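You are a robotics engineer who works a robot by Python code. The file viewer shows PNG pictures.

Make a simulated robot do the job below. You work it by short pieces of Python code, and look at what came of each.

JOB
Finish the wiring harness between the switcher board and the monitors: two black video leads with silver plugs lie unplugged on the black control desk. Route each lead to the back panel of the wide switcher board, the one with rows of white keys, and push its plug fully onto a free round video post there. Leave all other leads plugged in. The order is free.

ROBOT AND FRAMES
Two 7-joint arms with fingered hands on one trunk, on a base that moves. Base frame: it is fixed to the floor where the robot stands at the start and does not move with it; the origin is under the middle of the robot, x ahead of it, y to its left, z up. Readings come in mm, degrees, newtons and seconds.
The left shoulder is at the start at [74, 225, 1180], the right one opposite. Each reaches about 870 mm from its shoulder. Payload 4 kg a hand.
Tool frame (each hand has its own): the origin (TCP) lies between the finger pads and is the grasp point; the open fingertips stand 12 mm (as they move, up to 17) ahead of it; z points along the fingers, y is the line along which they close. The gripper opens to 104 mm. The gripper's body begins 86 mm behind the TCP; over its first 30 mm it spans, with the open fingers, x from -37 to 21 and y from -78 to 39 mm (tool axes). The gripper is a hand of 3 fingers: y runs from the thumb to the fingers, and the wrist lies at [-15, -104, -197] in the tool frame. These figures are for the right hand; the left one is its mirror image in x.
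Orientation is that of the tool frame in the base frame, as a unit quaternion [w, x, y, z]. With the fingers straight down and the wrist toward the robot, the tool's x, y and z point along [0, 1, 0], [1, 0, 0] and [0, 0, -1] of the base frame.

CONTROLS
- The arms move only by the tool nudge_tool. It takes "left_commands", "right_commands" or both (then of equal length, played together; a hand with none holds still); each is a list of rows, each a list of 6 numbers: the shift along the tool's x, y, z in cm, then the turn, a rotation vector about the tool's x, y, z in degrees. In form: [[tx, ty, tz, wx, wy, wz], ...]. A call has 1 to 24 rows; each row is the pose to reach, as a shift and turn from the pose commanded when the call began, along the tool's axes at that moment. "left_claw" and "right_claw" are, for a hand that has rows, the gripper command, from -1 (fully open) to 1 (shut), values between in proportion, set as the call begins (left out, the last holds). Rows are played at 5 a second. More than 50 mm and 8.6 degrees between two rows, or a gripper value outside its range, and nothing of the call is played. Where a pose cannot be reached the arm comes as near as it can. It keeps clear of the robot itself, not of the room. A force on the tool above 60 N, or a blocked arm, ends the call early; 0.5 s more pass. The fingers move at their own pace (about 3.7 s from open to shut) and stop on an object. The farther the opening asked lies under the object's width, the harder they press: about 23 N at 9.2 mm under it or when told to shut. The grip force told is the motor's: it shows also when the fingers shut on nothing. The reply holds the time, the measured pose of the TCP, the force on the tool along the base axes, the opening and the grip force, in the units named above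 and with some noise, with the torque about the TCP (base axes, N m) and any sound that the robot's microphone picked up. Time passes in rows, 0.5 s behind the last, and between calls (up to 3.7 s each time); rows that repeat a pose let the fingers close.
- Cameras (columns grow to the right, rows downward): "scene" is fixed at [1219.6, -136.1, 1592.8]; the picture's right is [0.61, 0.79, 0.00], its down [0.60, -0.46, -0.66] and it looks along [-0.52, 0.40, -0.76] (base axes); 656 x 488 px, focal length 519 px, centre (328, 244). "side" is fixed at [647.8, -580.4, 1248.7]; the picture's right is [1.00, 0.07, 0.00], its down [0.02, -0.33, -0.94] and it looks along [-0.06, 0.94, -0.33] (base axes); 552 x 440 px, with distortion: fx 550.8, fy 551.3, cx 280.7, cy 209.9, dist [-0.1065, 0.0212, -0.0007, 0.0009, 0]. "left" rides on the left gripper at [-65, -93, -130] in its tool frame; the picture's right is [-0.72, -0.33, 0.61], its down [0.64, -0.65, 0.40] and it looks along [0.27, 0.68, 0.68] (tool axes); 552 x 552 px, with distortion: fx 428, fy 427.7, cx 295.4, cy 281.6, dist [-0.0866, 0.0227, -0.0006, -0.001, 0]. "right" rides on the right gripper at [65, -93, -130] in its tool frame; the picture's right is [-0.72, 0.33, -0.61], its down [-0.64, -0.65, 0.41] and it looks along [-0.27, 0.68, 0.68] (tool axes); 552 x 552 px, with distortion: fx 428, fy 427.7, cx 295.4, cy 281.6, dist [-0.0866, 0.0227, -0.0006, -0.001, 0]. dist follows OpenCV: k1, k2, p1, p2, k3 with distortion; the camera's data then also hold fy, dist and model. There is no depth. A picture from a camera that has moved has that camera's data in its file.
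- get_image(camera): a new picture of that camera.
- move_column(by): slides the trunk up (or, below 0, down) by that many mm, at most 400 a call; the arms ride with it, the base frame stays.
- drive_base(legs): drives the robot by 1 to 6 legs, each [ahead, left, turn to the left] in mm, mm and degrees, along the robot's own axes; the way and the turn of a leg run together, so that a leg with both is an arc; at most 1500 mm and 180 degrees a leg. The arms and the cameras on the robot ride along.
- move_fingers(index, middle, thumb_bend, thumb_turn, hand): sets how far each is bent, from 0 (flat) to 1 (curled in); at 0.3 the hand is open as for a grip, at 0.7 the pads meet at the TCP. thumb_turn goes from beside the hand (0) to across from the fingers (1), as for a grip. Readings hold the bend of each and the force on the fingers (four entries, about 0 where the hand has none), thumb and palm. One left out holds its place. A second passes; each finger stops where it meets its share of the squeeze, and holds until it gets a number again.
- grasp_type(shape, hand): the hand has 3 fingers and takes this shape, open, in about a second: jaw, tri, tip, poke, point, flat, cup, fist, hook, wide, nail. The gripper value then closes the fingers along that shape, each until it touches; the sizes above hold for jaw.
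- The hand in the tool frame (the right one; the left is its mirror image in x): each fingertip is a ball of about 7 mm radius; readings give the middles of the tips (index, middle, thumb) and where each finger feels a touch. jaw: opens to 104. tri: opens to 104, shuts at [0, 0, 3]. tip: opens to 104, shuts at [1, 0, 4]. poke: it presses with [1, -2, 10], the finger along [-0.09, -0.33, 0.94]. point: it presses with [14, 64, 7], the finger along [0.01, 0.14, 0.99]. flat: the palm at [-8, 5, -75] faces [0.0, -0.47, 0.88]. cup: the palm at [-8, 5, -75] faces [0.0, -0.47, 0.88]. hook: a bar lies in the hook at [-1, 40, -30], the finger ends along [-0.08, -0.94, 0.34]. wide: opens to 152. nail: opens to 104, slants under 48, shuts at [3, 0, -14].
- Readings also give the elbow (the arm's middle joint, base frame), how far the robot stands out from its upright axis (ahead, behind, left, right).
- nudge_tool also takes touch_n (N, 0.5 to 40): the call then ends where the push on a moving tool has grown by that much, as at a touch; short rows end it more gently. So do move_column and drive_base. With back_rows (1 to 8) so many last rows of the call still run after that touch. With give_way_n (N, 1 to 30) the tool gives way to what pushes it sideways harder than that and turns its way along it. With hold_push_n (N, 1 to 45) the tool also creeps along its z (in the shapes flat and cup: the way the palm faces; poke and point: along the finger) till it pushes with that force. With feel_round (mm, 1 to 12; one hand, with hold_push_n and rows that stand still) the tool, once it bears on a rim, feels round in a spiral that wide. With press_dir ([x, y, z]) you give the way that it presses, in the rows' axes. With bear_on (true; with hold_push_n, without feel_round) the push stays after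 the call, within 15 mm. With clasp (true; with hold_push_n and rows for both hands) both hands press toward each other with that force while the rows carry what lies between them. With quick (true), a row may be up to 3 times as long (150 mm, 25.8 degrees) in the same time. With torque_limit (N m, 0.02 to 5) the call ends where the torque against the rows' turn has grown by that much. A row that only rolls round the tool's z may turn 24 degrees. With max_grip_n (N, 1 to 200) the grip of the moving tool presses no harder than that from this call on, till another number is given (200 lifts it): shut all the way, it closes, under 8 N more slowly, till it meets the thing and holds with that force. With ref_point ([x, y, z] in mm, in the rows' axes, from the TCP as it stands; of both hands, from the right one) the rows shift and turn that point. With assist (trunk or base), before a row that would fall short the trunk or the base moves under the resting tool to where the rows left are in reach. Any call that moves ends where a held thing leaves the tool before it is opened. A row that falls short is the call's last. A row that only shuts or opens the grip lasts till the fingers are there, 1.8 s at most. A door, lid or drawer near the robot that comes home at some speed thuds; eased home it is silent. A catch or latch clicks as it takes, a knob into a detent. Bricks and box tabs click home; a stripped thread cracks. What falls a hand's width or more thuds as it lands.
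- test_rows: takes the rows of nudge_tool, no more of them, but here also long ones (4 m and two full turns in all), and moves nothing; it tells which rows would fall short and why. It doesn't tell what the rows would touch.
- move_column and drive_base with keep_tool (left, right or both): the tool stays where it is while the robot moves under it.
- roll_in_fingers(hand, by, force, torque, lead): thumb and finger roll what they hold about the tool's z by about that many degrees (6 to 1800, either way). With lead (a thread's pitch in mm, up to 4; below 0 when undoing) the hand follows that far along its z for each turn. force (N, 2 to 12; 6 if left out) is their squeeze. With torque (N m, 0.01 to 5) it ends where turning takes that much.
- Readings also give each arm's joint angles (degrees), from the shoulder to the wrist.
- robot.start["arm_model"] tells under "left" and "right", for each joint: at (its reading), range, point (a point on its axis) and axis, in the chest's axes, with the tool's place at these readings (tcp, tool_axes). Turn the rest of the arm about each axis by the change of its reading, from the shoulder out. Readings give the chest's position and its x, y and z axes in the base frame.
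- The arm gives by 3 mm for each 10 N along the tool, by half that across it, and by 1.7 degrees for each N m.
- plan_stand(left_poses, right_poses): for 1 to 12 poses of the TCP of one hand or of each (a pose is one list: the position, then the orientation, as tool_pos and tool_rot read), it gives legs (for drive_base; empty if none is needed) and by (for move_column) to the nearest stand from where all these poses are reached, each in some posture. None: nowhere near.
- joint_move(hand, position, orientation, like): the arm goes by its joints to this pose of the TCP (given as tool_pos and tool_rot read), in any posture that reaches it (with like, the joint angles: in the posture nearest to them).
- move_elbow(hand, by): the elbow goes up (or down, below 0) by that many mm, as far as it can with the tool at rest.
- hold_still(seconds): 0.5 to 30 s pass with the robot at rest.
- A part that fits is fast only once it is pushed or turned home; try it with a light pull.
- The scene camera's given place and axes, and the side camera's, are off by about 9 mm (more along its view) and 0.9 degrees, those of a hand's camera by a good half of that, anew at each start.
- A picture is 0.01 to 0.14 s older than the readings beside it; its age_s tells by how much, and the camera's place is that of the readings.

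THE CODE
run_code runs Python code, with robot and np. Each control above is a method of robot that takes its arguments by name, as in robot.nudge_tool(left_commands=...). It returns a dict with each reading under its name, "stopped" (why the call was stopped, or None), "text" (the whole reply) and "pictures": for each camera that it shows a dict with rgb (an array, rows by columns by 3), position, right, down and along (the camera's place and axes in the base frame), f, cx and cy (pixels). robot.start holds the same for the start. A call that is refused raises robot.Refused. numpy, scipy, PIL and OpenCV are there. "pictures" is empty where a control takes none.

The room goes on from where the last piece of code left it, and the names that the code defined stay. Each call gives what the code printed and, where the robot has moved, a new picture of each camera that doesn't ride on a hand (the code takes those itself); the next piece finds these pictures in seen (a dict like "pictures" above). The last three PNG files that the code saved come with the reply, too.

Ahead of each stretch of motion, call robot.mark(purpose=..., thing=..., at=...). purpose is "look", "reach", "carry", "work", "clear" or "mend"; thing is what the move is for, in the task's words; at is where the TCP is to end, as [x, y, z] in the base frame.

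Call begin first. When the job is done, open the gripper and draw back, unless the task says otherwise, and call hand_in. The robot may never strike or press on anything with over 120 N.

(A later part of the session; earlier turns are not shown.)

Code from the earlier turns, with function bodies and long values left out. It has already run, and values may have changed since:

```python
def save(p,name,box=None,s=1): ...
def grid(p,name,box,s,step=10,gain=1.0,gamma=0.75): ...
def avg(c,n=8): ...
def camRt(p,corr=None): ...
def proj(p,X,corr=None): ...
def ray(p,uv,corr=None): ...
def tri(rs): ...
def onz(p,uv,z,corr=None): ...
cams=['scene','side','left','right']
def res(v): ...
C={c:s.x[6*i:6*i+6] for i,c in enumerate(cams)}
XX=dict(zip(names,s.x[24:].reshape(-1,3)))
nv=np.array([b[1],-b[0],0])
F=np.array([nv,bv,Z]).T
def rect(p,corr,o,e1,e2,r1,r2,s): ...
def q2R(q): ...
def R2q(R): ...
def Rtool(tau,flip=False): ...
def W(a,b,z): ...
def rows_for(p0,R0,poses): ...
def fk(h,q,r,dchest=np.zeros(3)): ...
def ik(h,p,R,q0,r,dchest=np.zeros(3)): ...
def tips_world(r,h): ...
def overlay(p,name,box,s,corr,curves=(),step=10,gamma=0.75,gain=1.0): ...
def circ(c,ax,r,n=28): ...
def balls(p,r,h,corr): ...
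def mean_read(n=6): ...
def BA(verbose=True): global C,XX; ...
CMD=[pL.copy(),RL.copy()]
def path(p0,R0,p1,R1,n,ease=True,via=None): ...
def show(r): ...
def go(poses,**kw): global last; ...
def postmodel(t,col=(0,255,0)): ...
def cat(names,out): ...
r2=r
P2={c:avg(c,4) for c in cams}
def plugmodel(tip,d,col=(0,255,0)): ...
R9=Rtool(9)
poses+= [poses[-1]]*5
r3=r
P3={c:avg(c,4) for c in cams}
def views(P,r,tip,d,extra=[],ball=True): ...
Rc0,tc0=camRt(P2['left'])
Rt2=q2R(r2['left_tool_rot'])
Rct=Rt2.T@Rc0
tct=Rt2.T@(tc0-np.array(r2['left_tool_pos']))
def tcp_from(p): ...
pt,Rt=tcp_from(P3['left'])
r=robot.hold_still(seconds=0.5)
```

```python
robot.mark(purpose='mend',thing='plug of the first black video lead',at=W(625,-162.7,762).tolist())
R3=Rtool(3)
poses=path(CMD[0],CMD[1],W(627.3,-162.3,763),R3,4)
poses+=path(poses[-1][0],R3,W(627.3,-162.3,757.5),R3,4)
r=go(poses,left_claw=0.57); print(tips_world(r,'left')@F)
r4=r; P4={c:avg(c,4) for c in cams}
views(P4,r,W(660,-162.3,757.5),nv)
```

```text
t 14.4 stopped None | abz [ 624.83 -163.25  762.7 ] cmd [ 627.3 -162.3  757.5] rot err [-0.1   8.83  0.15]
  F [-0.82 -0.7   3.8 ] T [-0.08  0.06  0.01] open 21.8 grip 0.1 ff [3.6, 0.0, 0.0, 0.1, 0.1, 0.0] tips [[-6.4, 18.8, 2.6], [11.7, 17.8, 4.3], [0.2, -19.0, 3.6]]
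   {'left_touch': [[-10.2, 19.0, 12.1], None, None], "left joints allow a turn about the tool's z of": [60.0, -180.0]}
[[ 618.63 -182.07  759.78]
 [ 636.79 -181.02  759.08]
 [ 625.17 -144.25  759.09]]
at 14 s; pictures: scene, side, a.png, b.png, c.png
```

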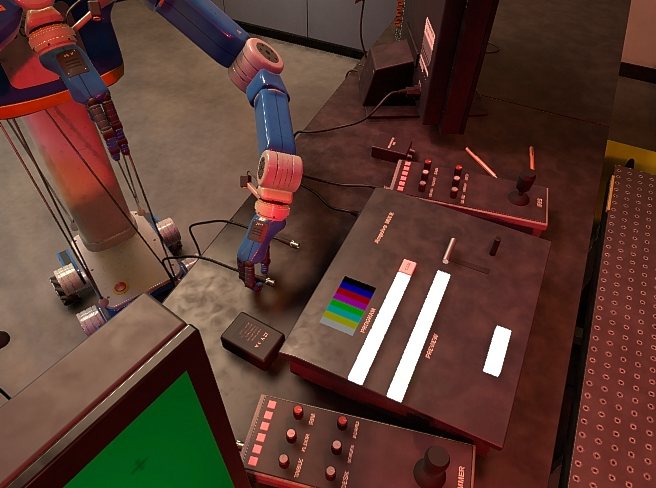

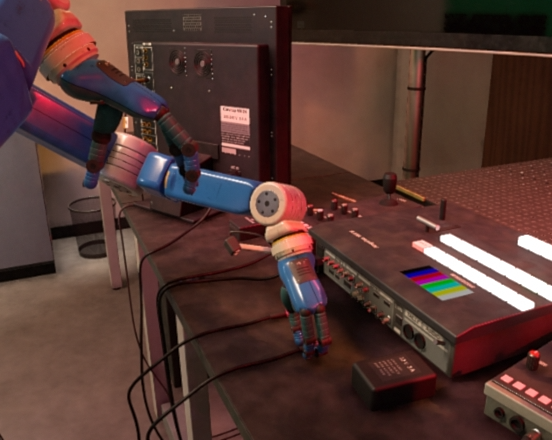

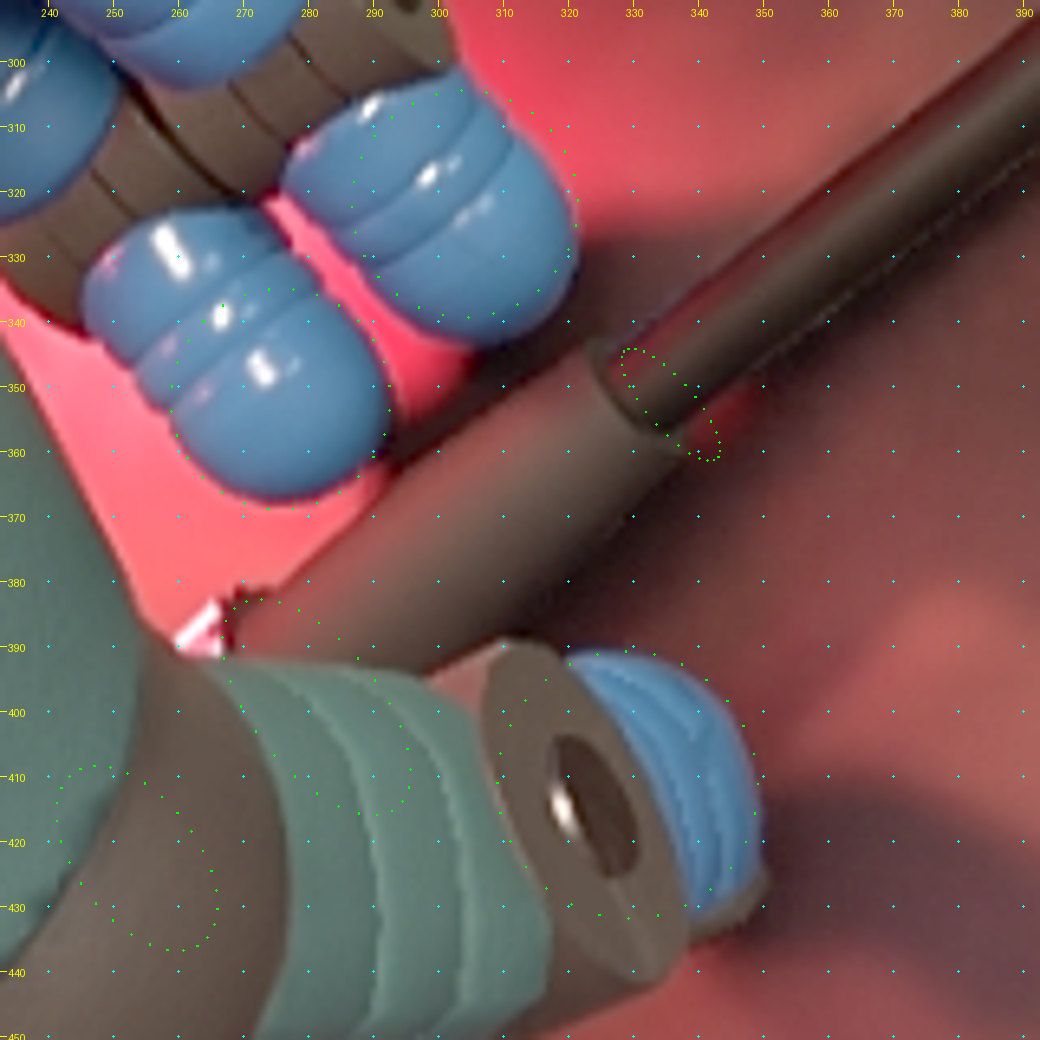

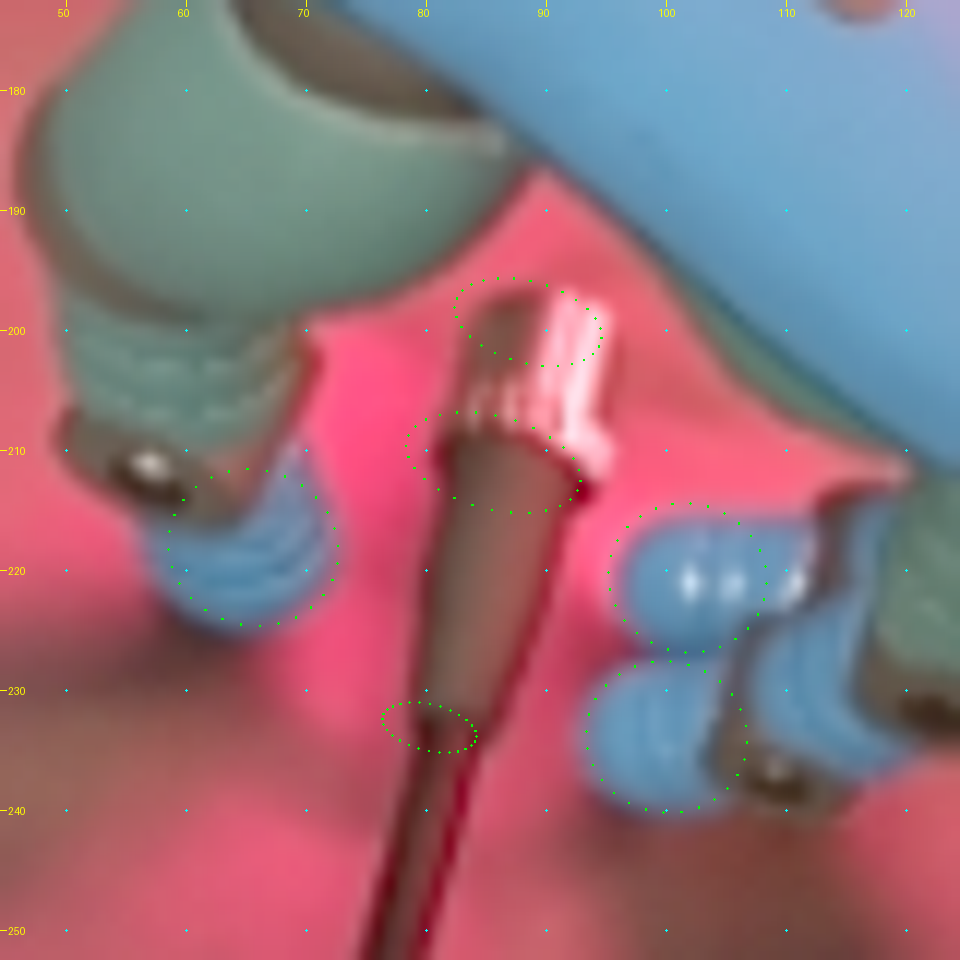

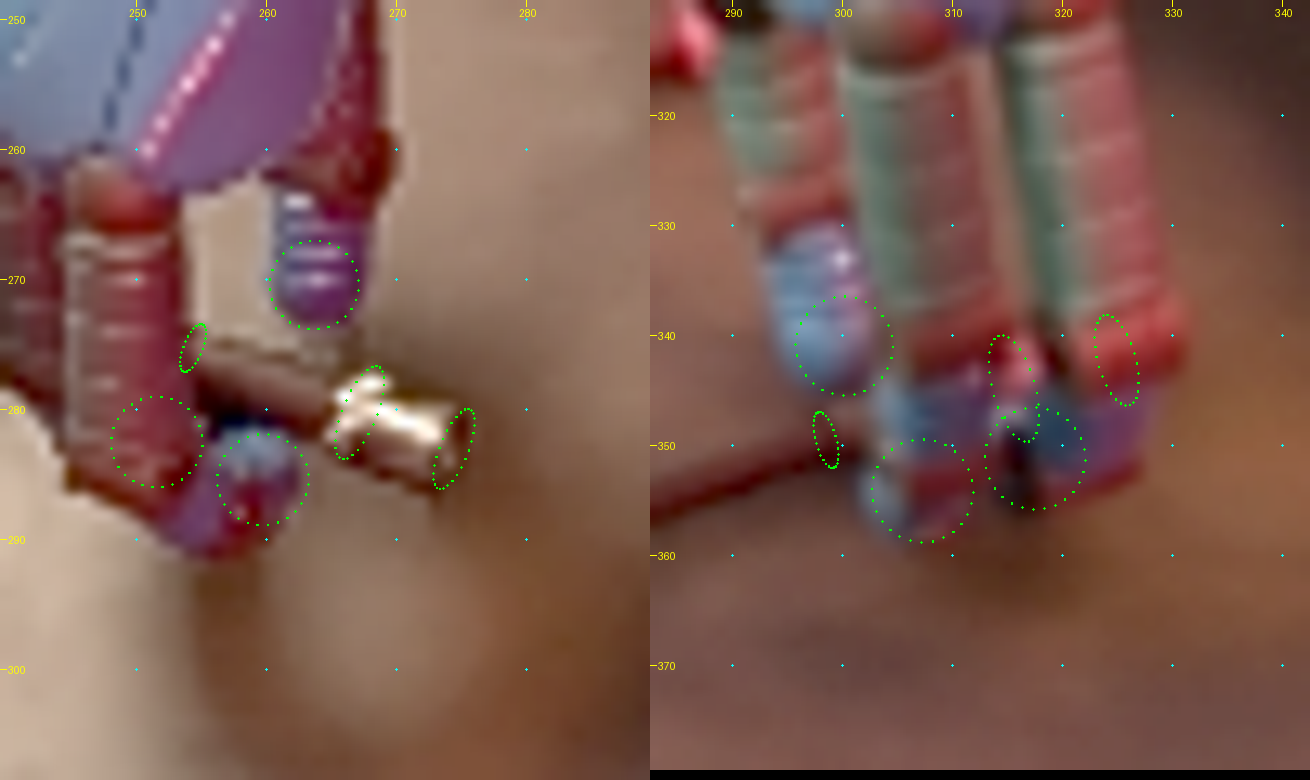

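```python
R1=Rtool(1.5)
poses=path(CMD[0],CMD[1],W(627.8,-162.3,756.7),R1,2); poses+=[poses[-1]]*10
r=go(poses,left_claw=1.0,max_grip_n=6); print(tips_world(r,'left')@F,r['left_bend'])
r5=r; P5={c:avg(c,4) for c in cams}; print(tcp_from(P5['left'])[0]@F)
views(P5,r,W(660,-163,757.5),nv)
```

```text
t 16.8 stopped None | abz [ 625.65 -164.25  762.2 ] cmd [ 627.8 -162.3  756.7] rot err [-0.3 10.3 -0.1]
  F [-0.69 -0.88  5.6 ] T [-0.06  0.02 -0.03] open 3.8 grip 5.7 ff [9.0, 3.2, 0.0, 0.0, 6.7, 0.0] tips [[-5.7, 9.6, 5.3], [10.8, 10.2, 3.8], [0.4, -10.4, 3.3]]
   {'left_mean force': [0.06, -1.7, 5.44], 'left_touch': [[-7.5, 6.9, 8.9], [11.1, 5.0, 4.9], [0.7, -6.4, 3.8]], 'right_mean force': [-0.02, -0.18, 0.01], "left joints allow a turn about the tool's z of": [50.0, -180.0]}
[[ 620.1  -173.88  756.78]
 [ 636.55 -174.49  758.78]
 [ 626.16 -153.87  758.86]] [0.67, 0.68, 0.68, 1.0]
[ 626.85 -164.39  762.52]
at 17 s; pictures: scene, side, a.png, b.png, c.png
```

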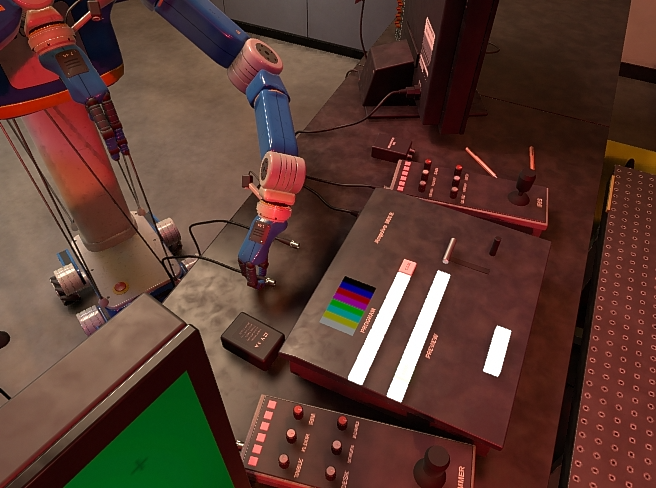

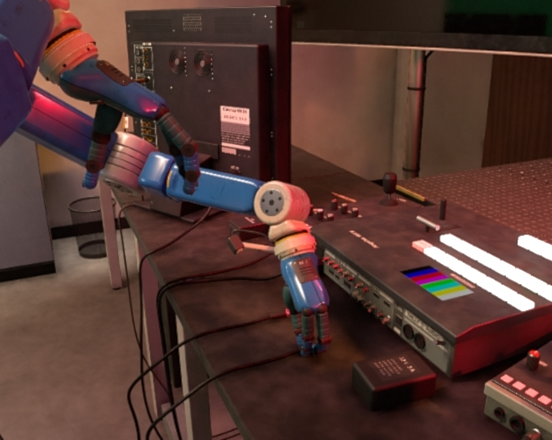

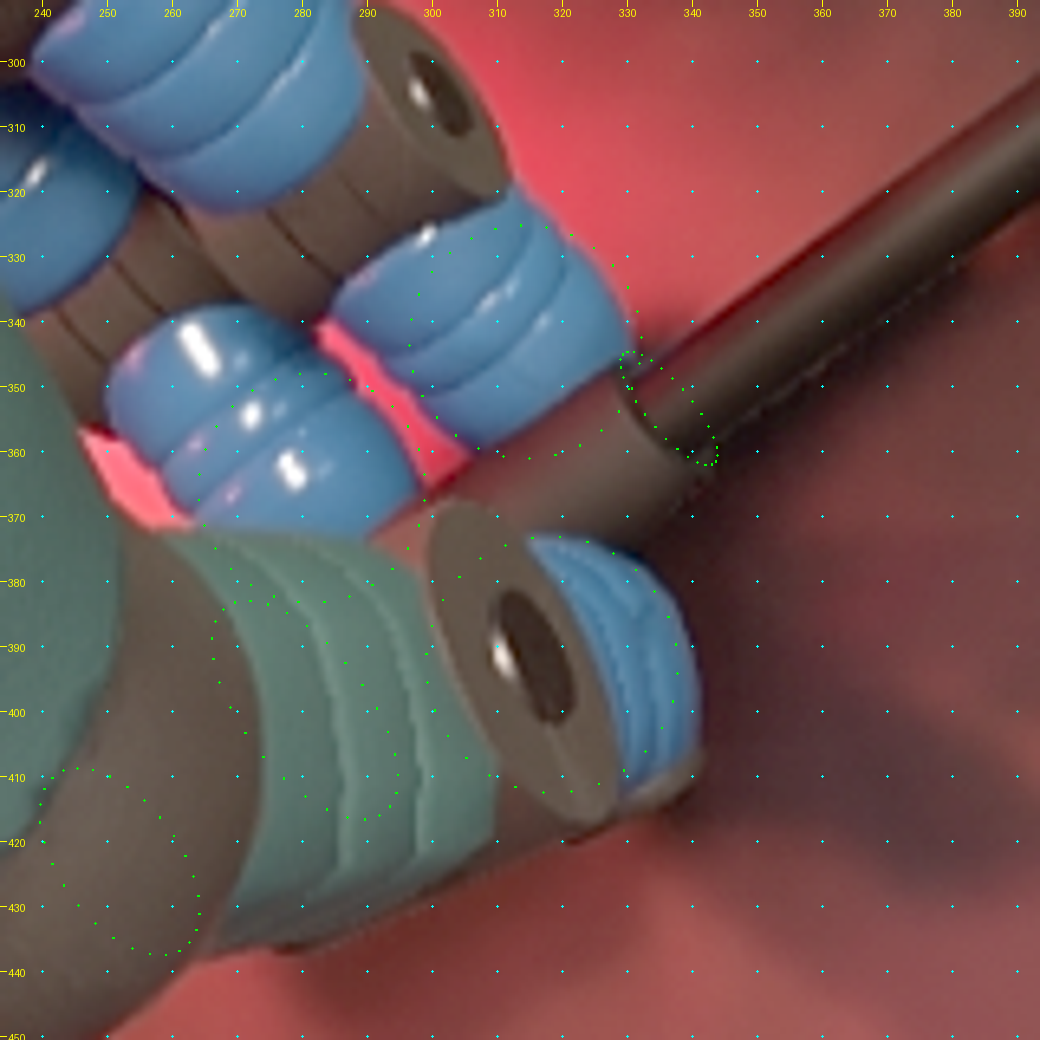

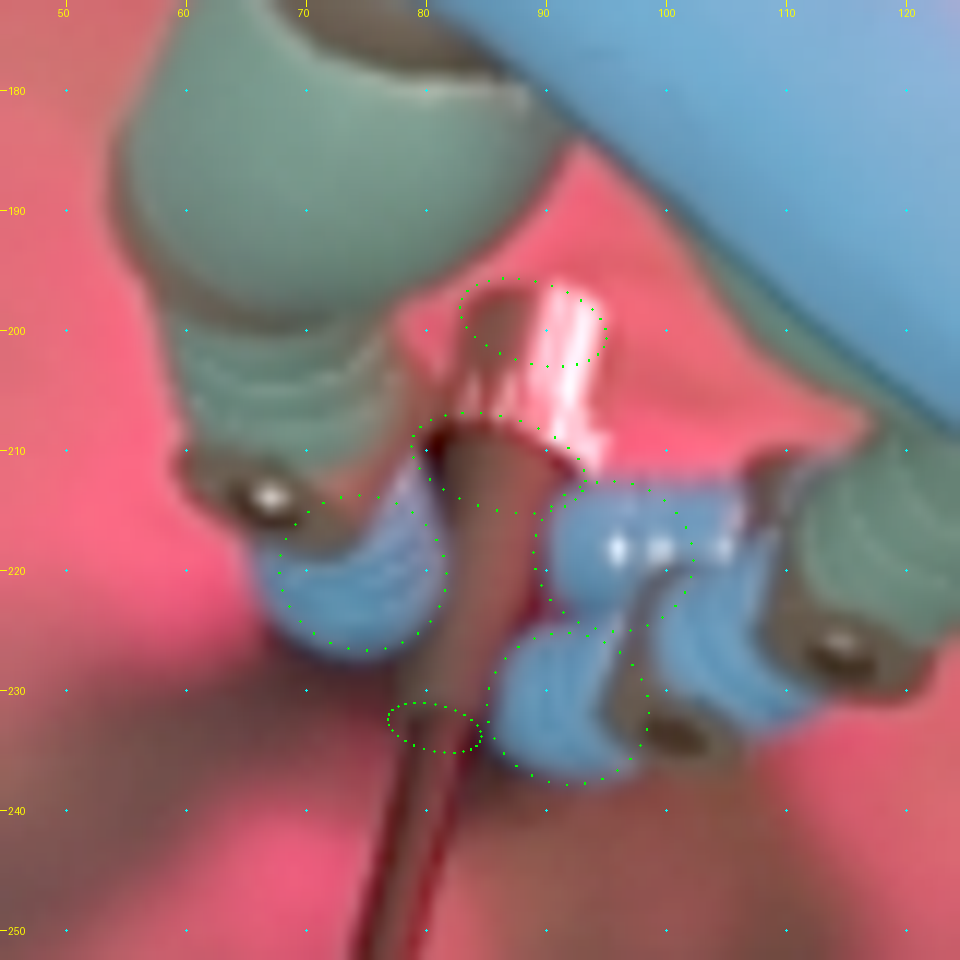

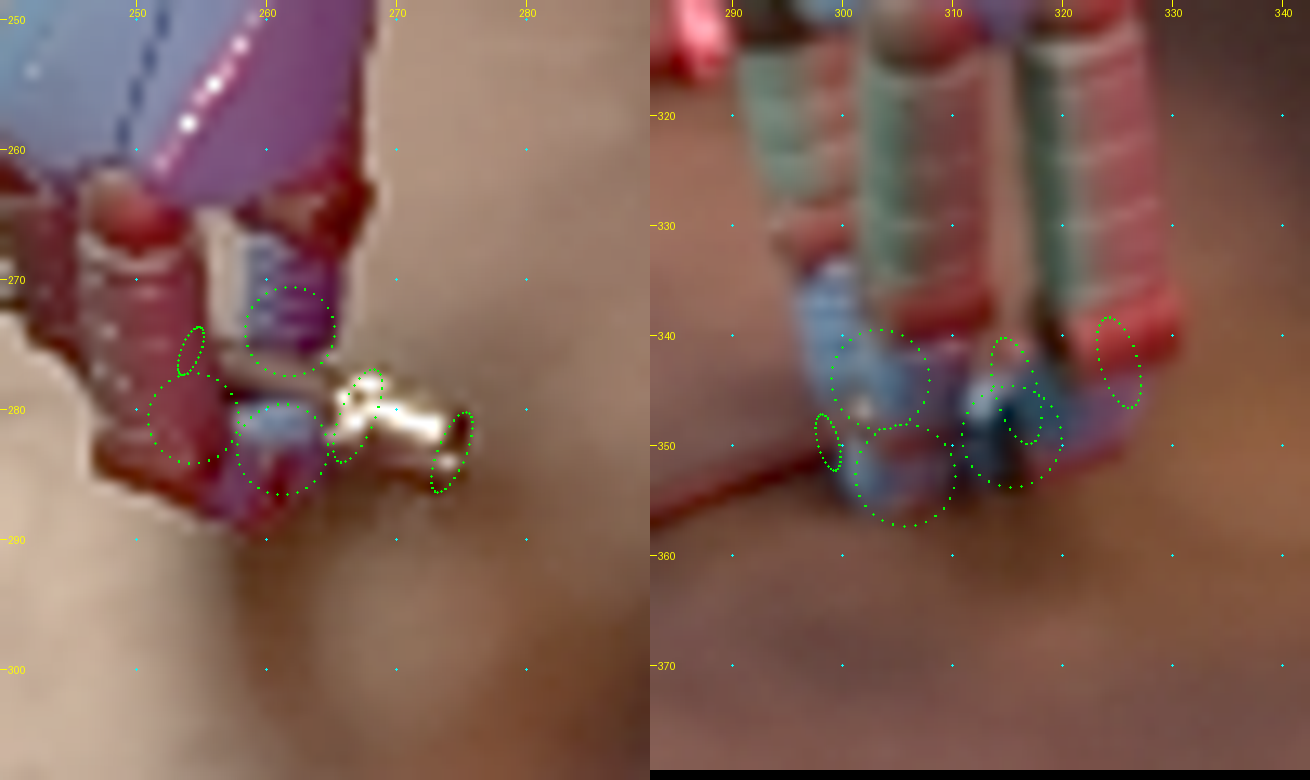

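```python
robot.mark(purpose='carry',thing='first black video lead, to a free round video post',at=W(705,-166,774.5).tolist())
poses=[(CMD[0].copy(),R1)]*2+path(CMD[0],R1,W(707,-165.5,772.7),R1,14,via=W(630,-163,780))
r=go(poses,left_claw=1.0,max_grip_n=12); print(tips_world(r,'left')@F,r['left_bend'])
r6=r; P6={c:avg(c,6) for c in cams}; print(tcp_from(P6['left'])[0]@F)
tipT=q2R(r5['left_tool_rot']).T@(W(660,-163,757.5)-r5['left_tool_pos'])
tip=np.array(r['left_tool_pos'])+q2R(r['left_tool_rot'])@tipT; print(tipT,tip@F)
views(P6,r,tip,nv,postmodel(XX['L6']),False)
```

```text
t 20.5 stopped None | abz [ 705.08 -166.92  773.7 ] cmd [ 707.  -165.5  772.7] rot err [-0.17 10.39  0.03]
  F [-1.34  0.26 -0.1 ] T [ 0.    0.04 -0.01] open 2.5 grip 12.2 ff [7.0, 4.2, 0.1, 0.1, 11.2, 0.1] tips [[-5.7, 9.6, 5.3], [10.6, 10.4, 4.4], [0.4, -10.4, 3.3]]
   {'left_touch': [[-6.0, 4.3, 5.4], [11.4, 5.2, 4.9], [0.8, -6.1, 3.2]], "left joints allow a turn about the tool's z of": [10.0, -150.0]}
[[ 699.54 -176.54  768.27]
 [ 715.81 -177.33  769.63]
 [ 705.56 -156.53  770.38]] [0.68, 0.67, 0.68, 1.0]
[ 705.9  -166.55  774.64]
[34.19 -1.32  5.71] [ 739.42 -165.59  768.95]
at 20 s; pictures: scene, side, a.png, b.png, c.png
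```

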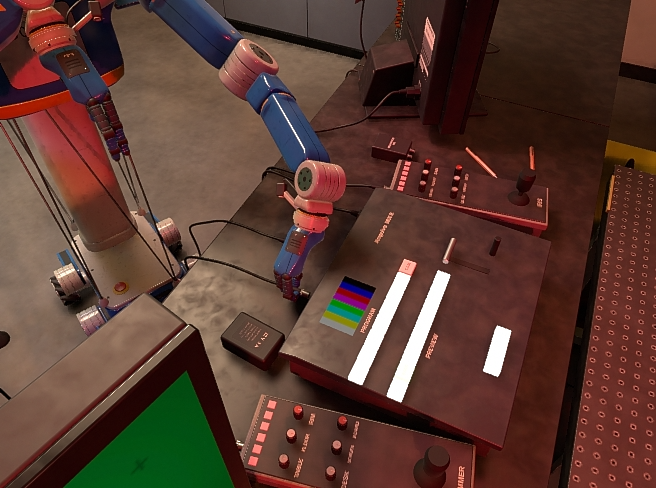

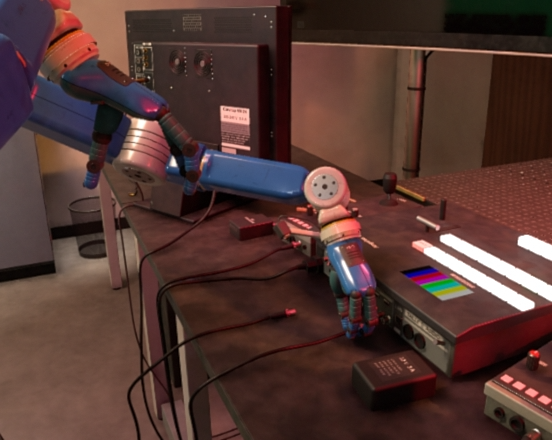

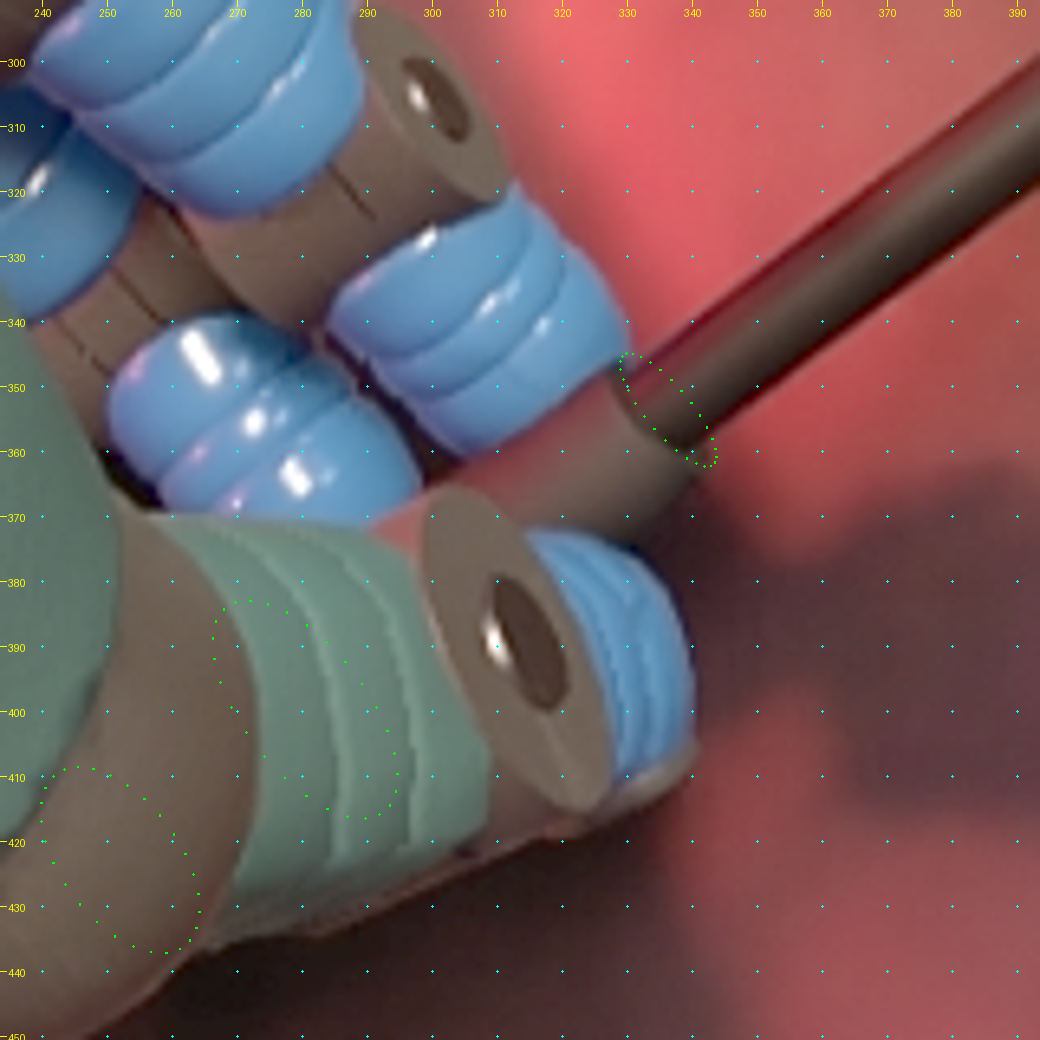

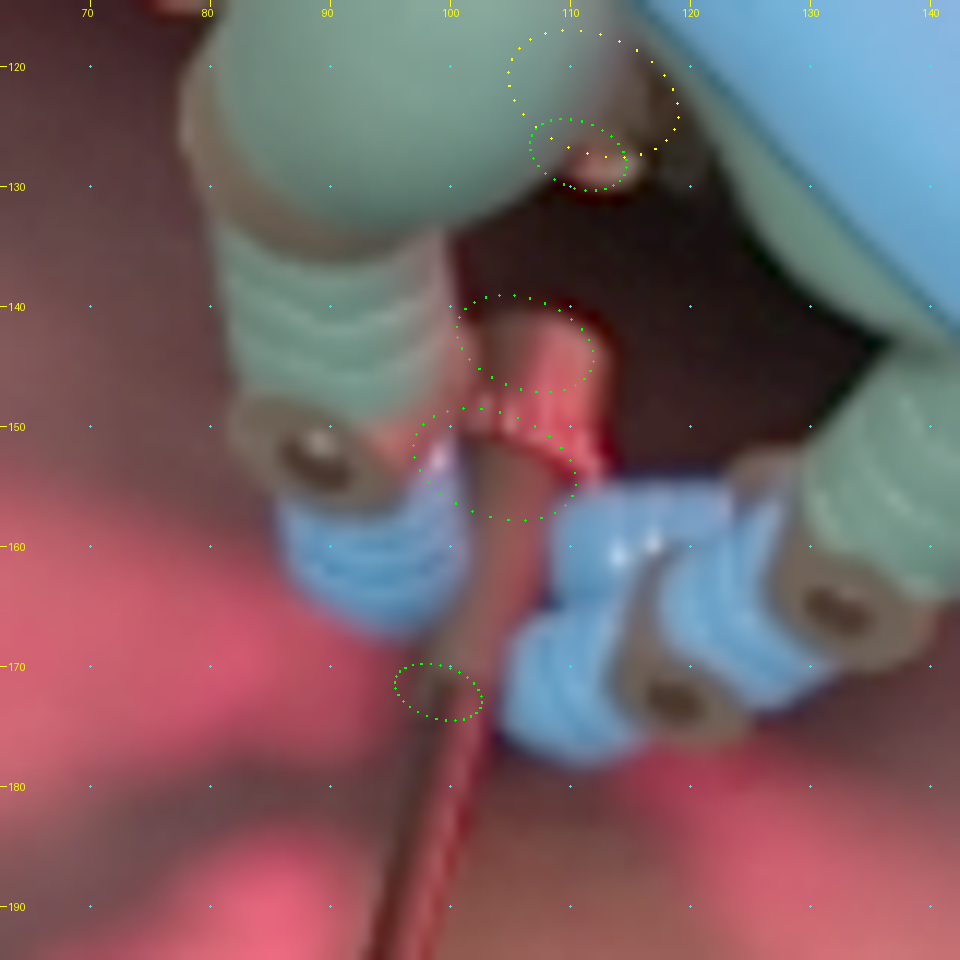

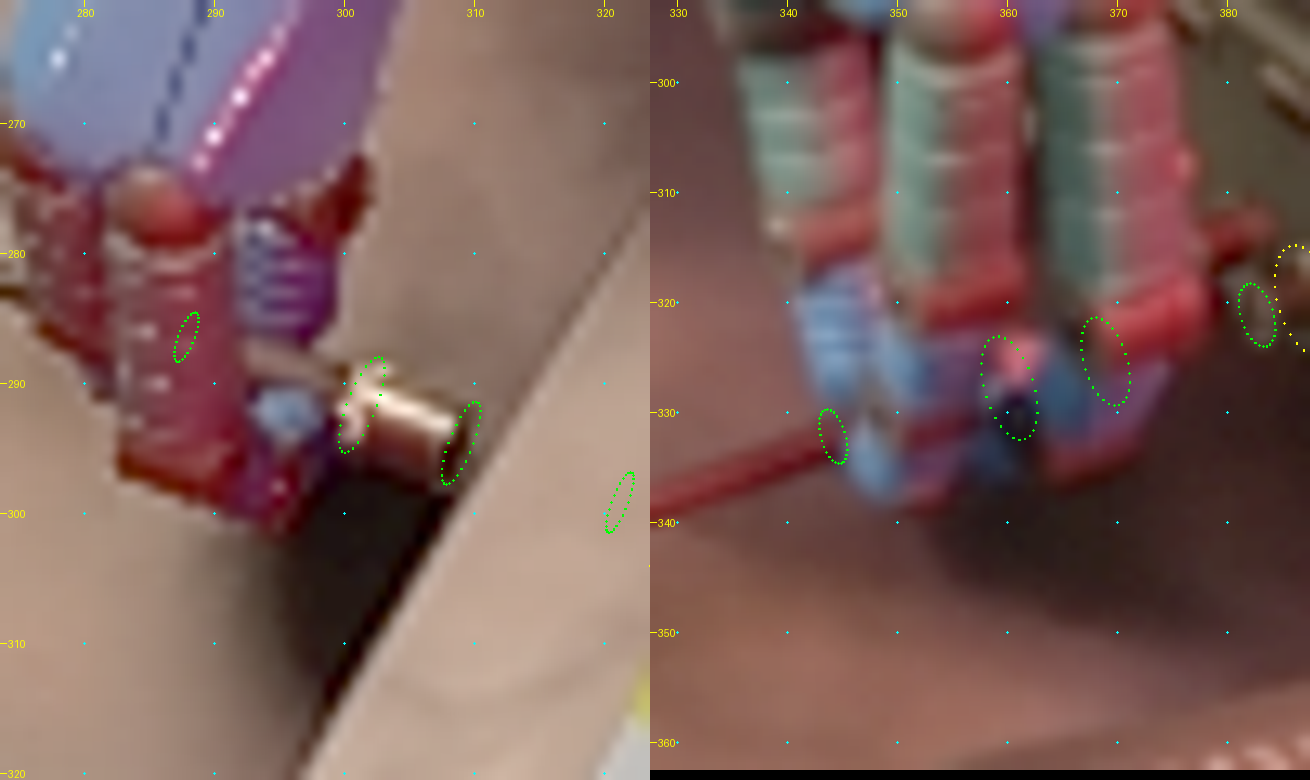

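```python
robot.mark(purpose='work',thing='first plug, onto the free round video post',at=W(741,-167,774.6).tolist())
poses=path(CMD[0],R1,W(730,-165.6,773.6),R1,7)+[(W(730+1.2*i,-165.6,773.6),R1) for i in range(1,16)]
r=go(poses,left_claw=1.0,max_grip_n=16,touch_n=4); print(tips_world(r,'left')@F,r['left_bend'])
r7=r; P7={c:avg(c,6) for c in cams}; print(tcp_from(P7['left'])[0]@F)
tip=np.array(r['left_tool_pos'])+q2R(r['left_tool_rot'])@tipT; print(tip@F)
views(P7,r,tip,nv,postmodel(XX['L6']),False)
```

```text
t 23.7 stopped stopped in row 14 (left hand): the force on the tool changed by as much as was asked; the commanded pose now lies on the row's line, as far along as the tool got | abz [ 733.68 -166.15  776.5 ] cmd [ 748.  -165.6  773.6] rot err [ 0.04 10.22 -0.06]
  F [-2.01  0.05 -1.1 ] T [0. 0. 0.] open 3.0 grip 16.2 ff [8.6, 6.2, 0.0, 0.1, 14.7, 0.0] tips [[-6.3, 8.5, 4.5], [8.9, 9.4, 4.0], [0.4, -10.4, 3.3]]
   {'left_touch': [[-5.7, 4.6, 4.5], [9.5, 4.7, 5.6], [0.3, -6.1, 4.1]], "left joints allow a turn about the tool's z of": [0.0, -130.0], 'stopped in row 14 (left hand)': "the force on the tool changed by as much as was asked; the commanded pose now lies on the row's line, as far along as the tool got"}
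[[ 727.52 -174.64  771.8 ]
 [ 742.69 -175.56  772.77]
 [ 734.2  -155.75  773.22]] [0.68, 0.68, 0.68, 1.0]
[ 733.11 -166.86  775.08]
[ 768.04 -164.86  771.86]
at 24 s; pictures: scene, side, a.png, b.png, c.png
```

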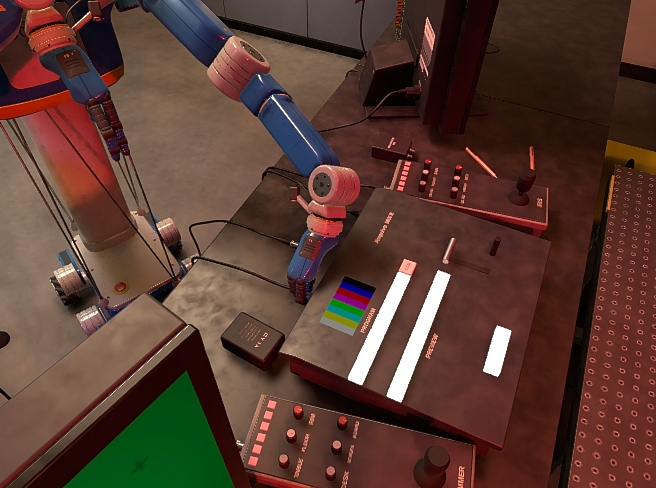

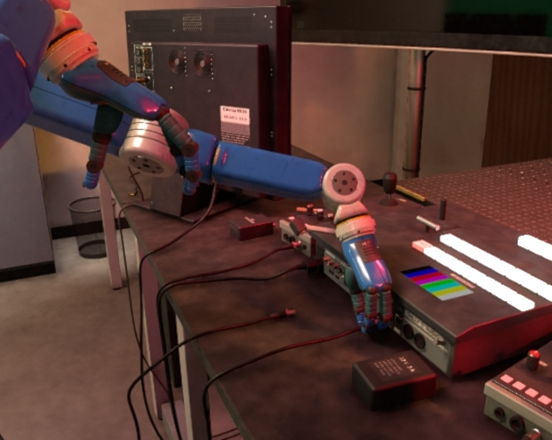

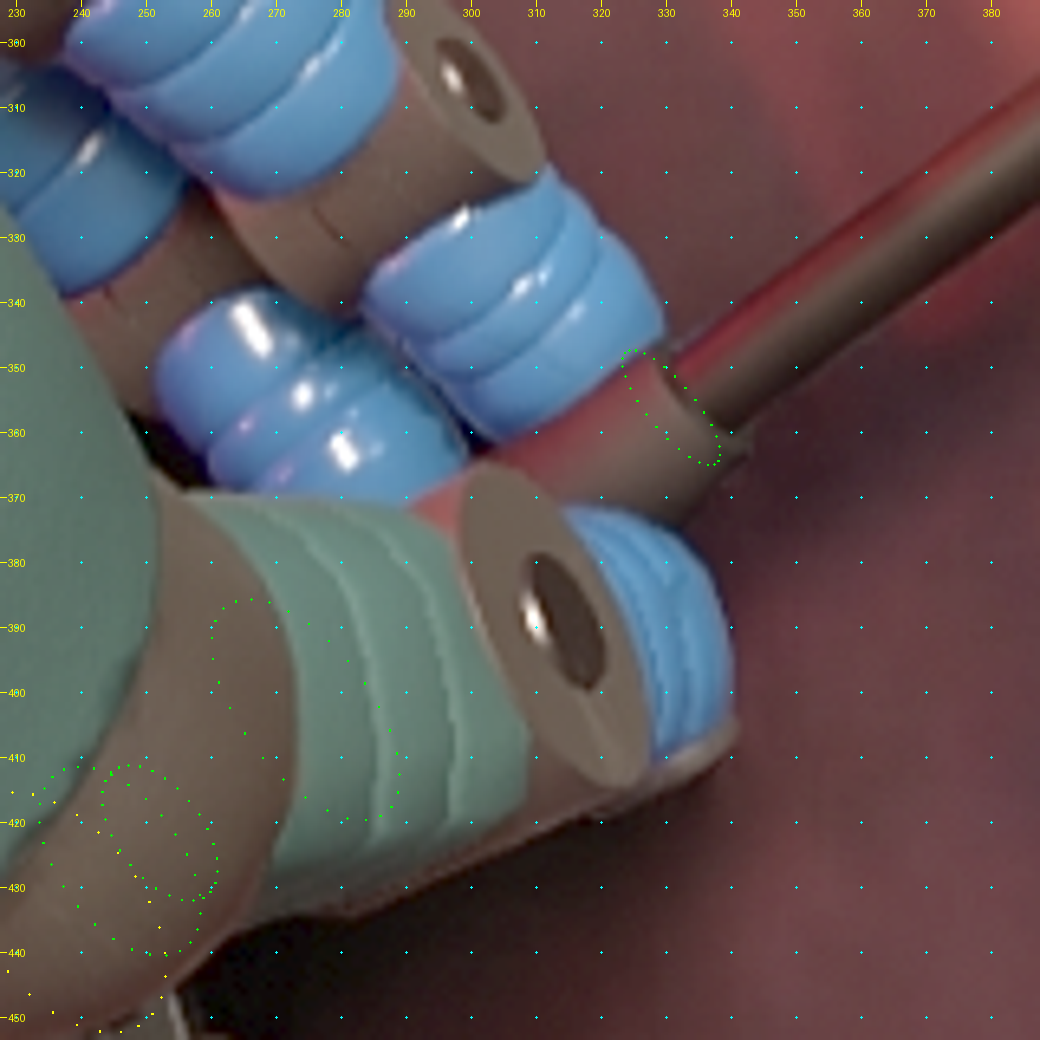

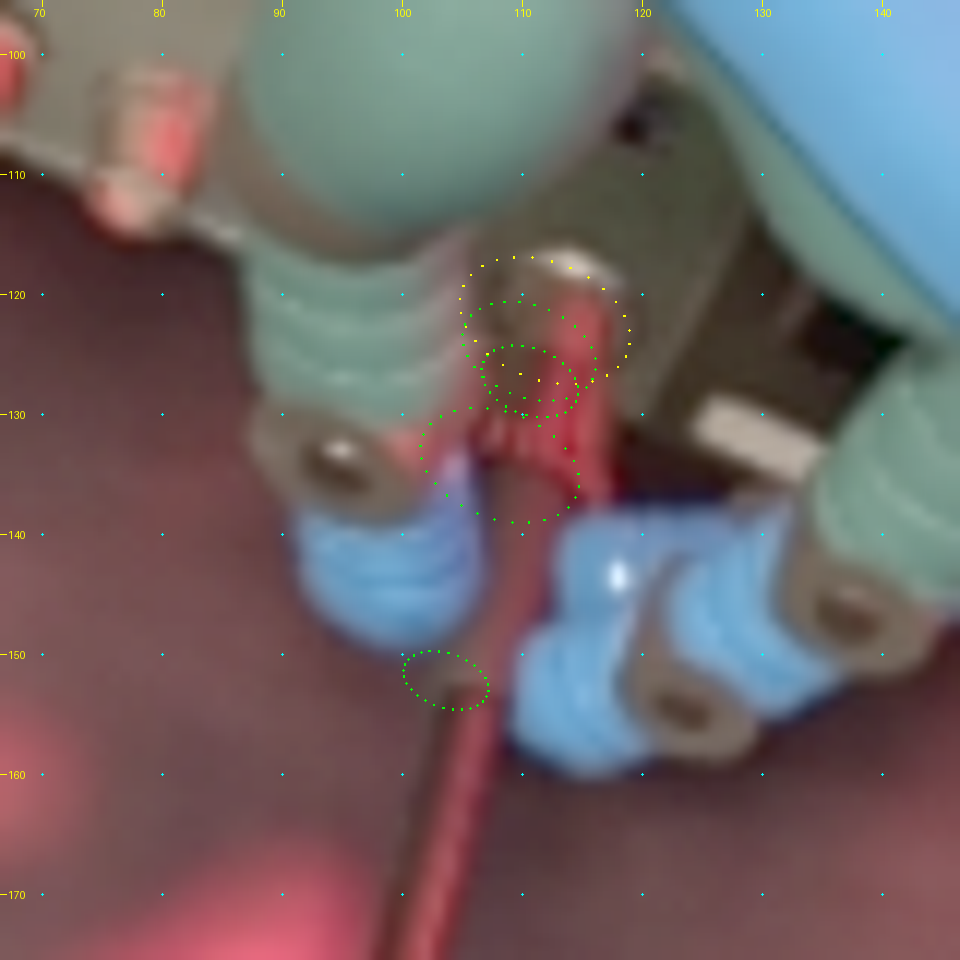

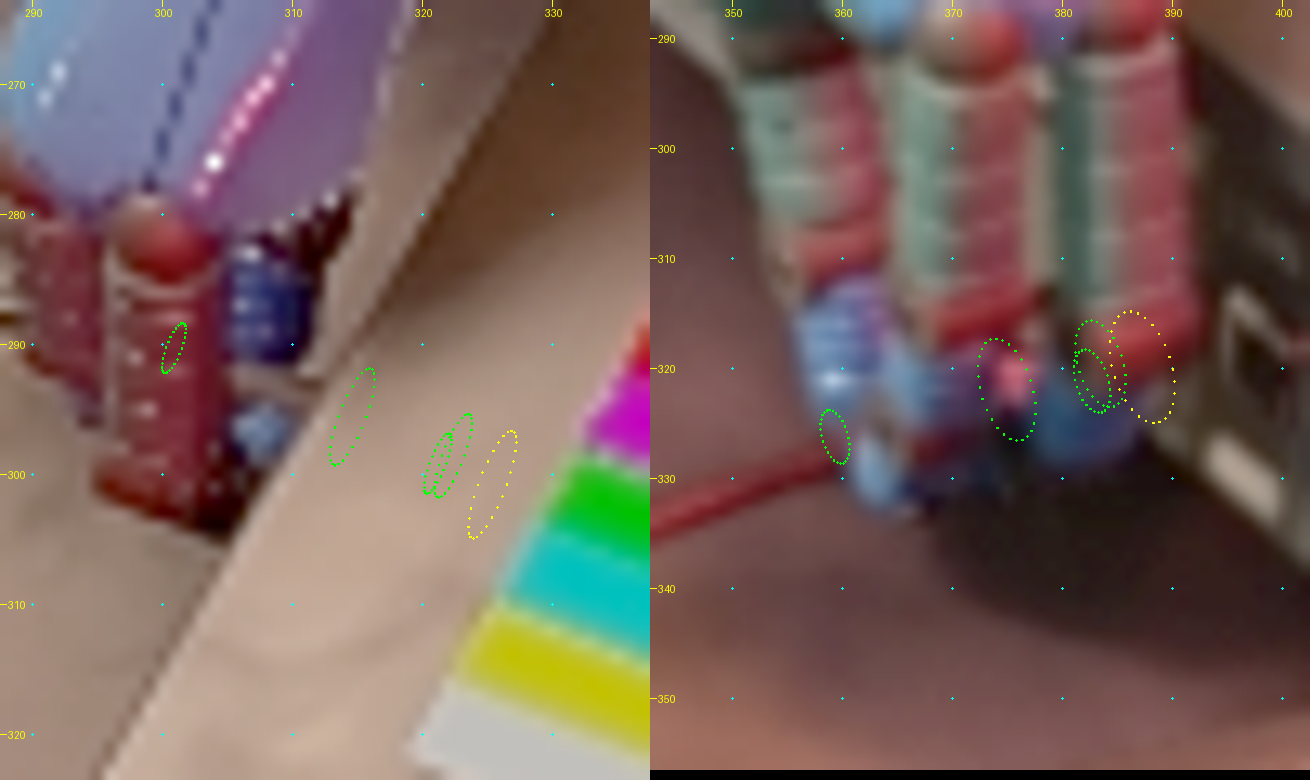

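```python
CMD[0]=W(736,-165.6,773.6)
pd=(R1.T@nv).tolist()
r=go([(CMD[0].copy(),R1)]*5,hold_push_n=13,feel_round=3,press_dir=pd); print(r['text'][:500]); print(r['text'][-700:])
r8=r; P8={c:avg(c,6) for c in cams}; pt,Rt=tcp_from(P8['left']); print(pt@F)
tip=pt+Rt@tipT; print(tip@F)
views(P8,r,tip,nv,postmodel(XX['L6']),False)
```

```text
t 40.4 stopped None | abz [ 735.99 -166.92  775.7 ] cmd [ 736.  -165.6  773.6] rot err [-0.44 11.05 -0.37]
  F [-15.25   2.21  -0.1 ] T [-0.02  0.01  0.02] open 3.0 grip 15.4 ff [9.6, 5.3, 0.0, 0.0, 17.1, 0.0] tips [[-7.3, 8.1, 3.9], [8.9, 9.4, 4.0], [-1.3, -10.4, 2.2]]
   {'left_mean force': [-10.86, -4.35, -0.23], 'left_touch': [[-6.7, 4.1, 4.8], [9.4, 5.1, 4.6], [-1.2, -5.2, 3.6]], 'left hand out of reach, approached as far as the arm can': 'row 5 (row 5: the arm is stretched; short by 0.0 mm and 0.0 degrees)', 'right_mean force': [-0.02, 0.02, 0.03], "left joints allow a turn about the tool's z of": [0.0, 0.0], 'the left tool went since the first touch': [1.7, 1.5, -0.2]}
time_s: 40.4
left_tool_pos: [728.3, 197.8, 775.7]
left_tool_rot: [0.002, 0.971, 0.239, 0.009]
left_force: [-14.5, -5.2, -0.1]
left_mean force: [-10.86, -4.35, -0.23]
left_ft_torque: [-0.02, 0.0, 0.02]
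left_opening: 3.0
left_grip_force: 15.4
left_shape: jaw
left_bend: [0.68, 0.68, 0.68, 1.0]
left_finger forces: [9.6, 5.3, 0.0, 0.0, 17.1, 0.0]
left_fingertips: [[-7.3, 8.1, 3.9], [8.9, 9.4, 4.0], [-1.3, -10.4, 2.2]]
left_touch: [[-6.7, 4.1, 4.8], [9.4, 5.1, 4.6], [-1.2, -5.2, 3.6]]
left_joint angle
02, 0.03, -0.01]
right_opening: 103.7
right_grip_force: 0.1
right_shape: jaw
right_bend: [0.3, 0.3, 0.3, 0.97]
right_finger forces: [0.0, 0.0, 0.0, 0.1, 0.0, 0.0]
right_fingertips: [[6.2, 57.9, 2.8], [-11.4, 59.2, 3.5], [-0.2, -59.3, 1.8]]
right_joint angles: [78.6, 36.7, -53.3, 129.0, 58.4, -112.9, 94.0]
right_elbow: [396.1, -313.0, 1180.2]
left joints allow a turn about the tool's z of: [0.0, 0.0]
the left tool went since the first touch: [1.7, 1.5, -0.2]
trunk travel left (down, up): [-594.0, 346.0]
robot x, y, heading: [-1.7, 0.6, 0.1]
stands out: [767.0, 323.0, 358.0, 384.0]
chest position: [0.5, -0.4, 1178.4]
chest axes: [[1.0, 0.0, -0.0007], [0.0, 1.0, 0.0009], [0.0007, -0.0009, 1.0]]
[ 736.71 -165.8   775.01]
[ 770.99 -164.66  769.81]
at 40 s; pictures: scene, side, a.png, b.png, c.png
```

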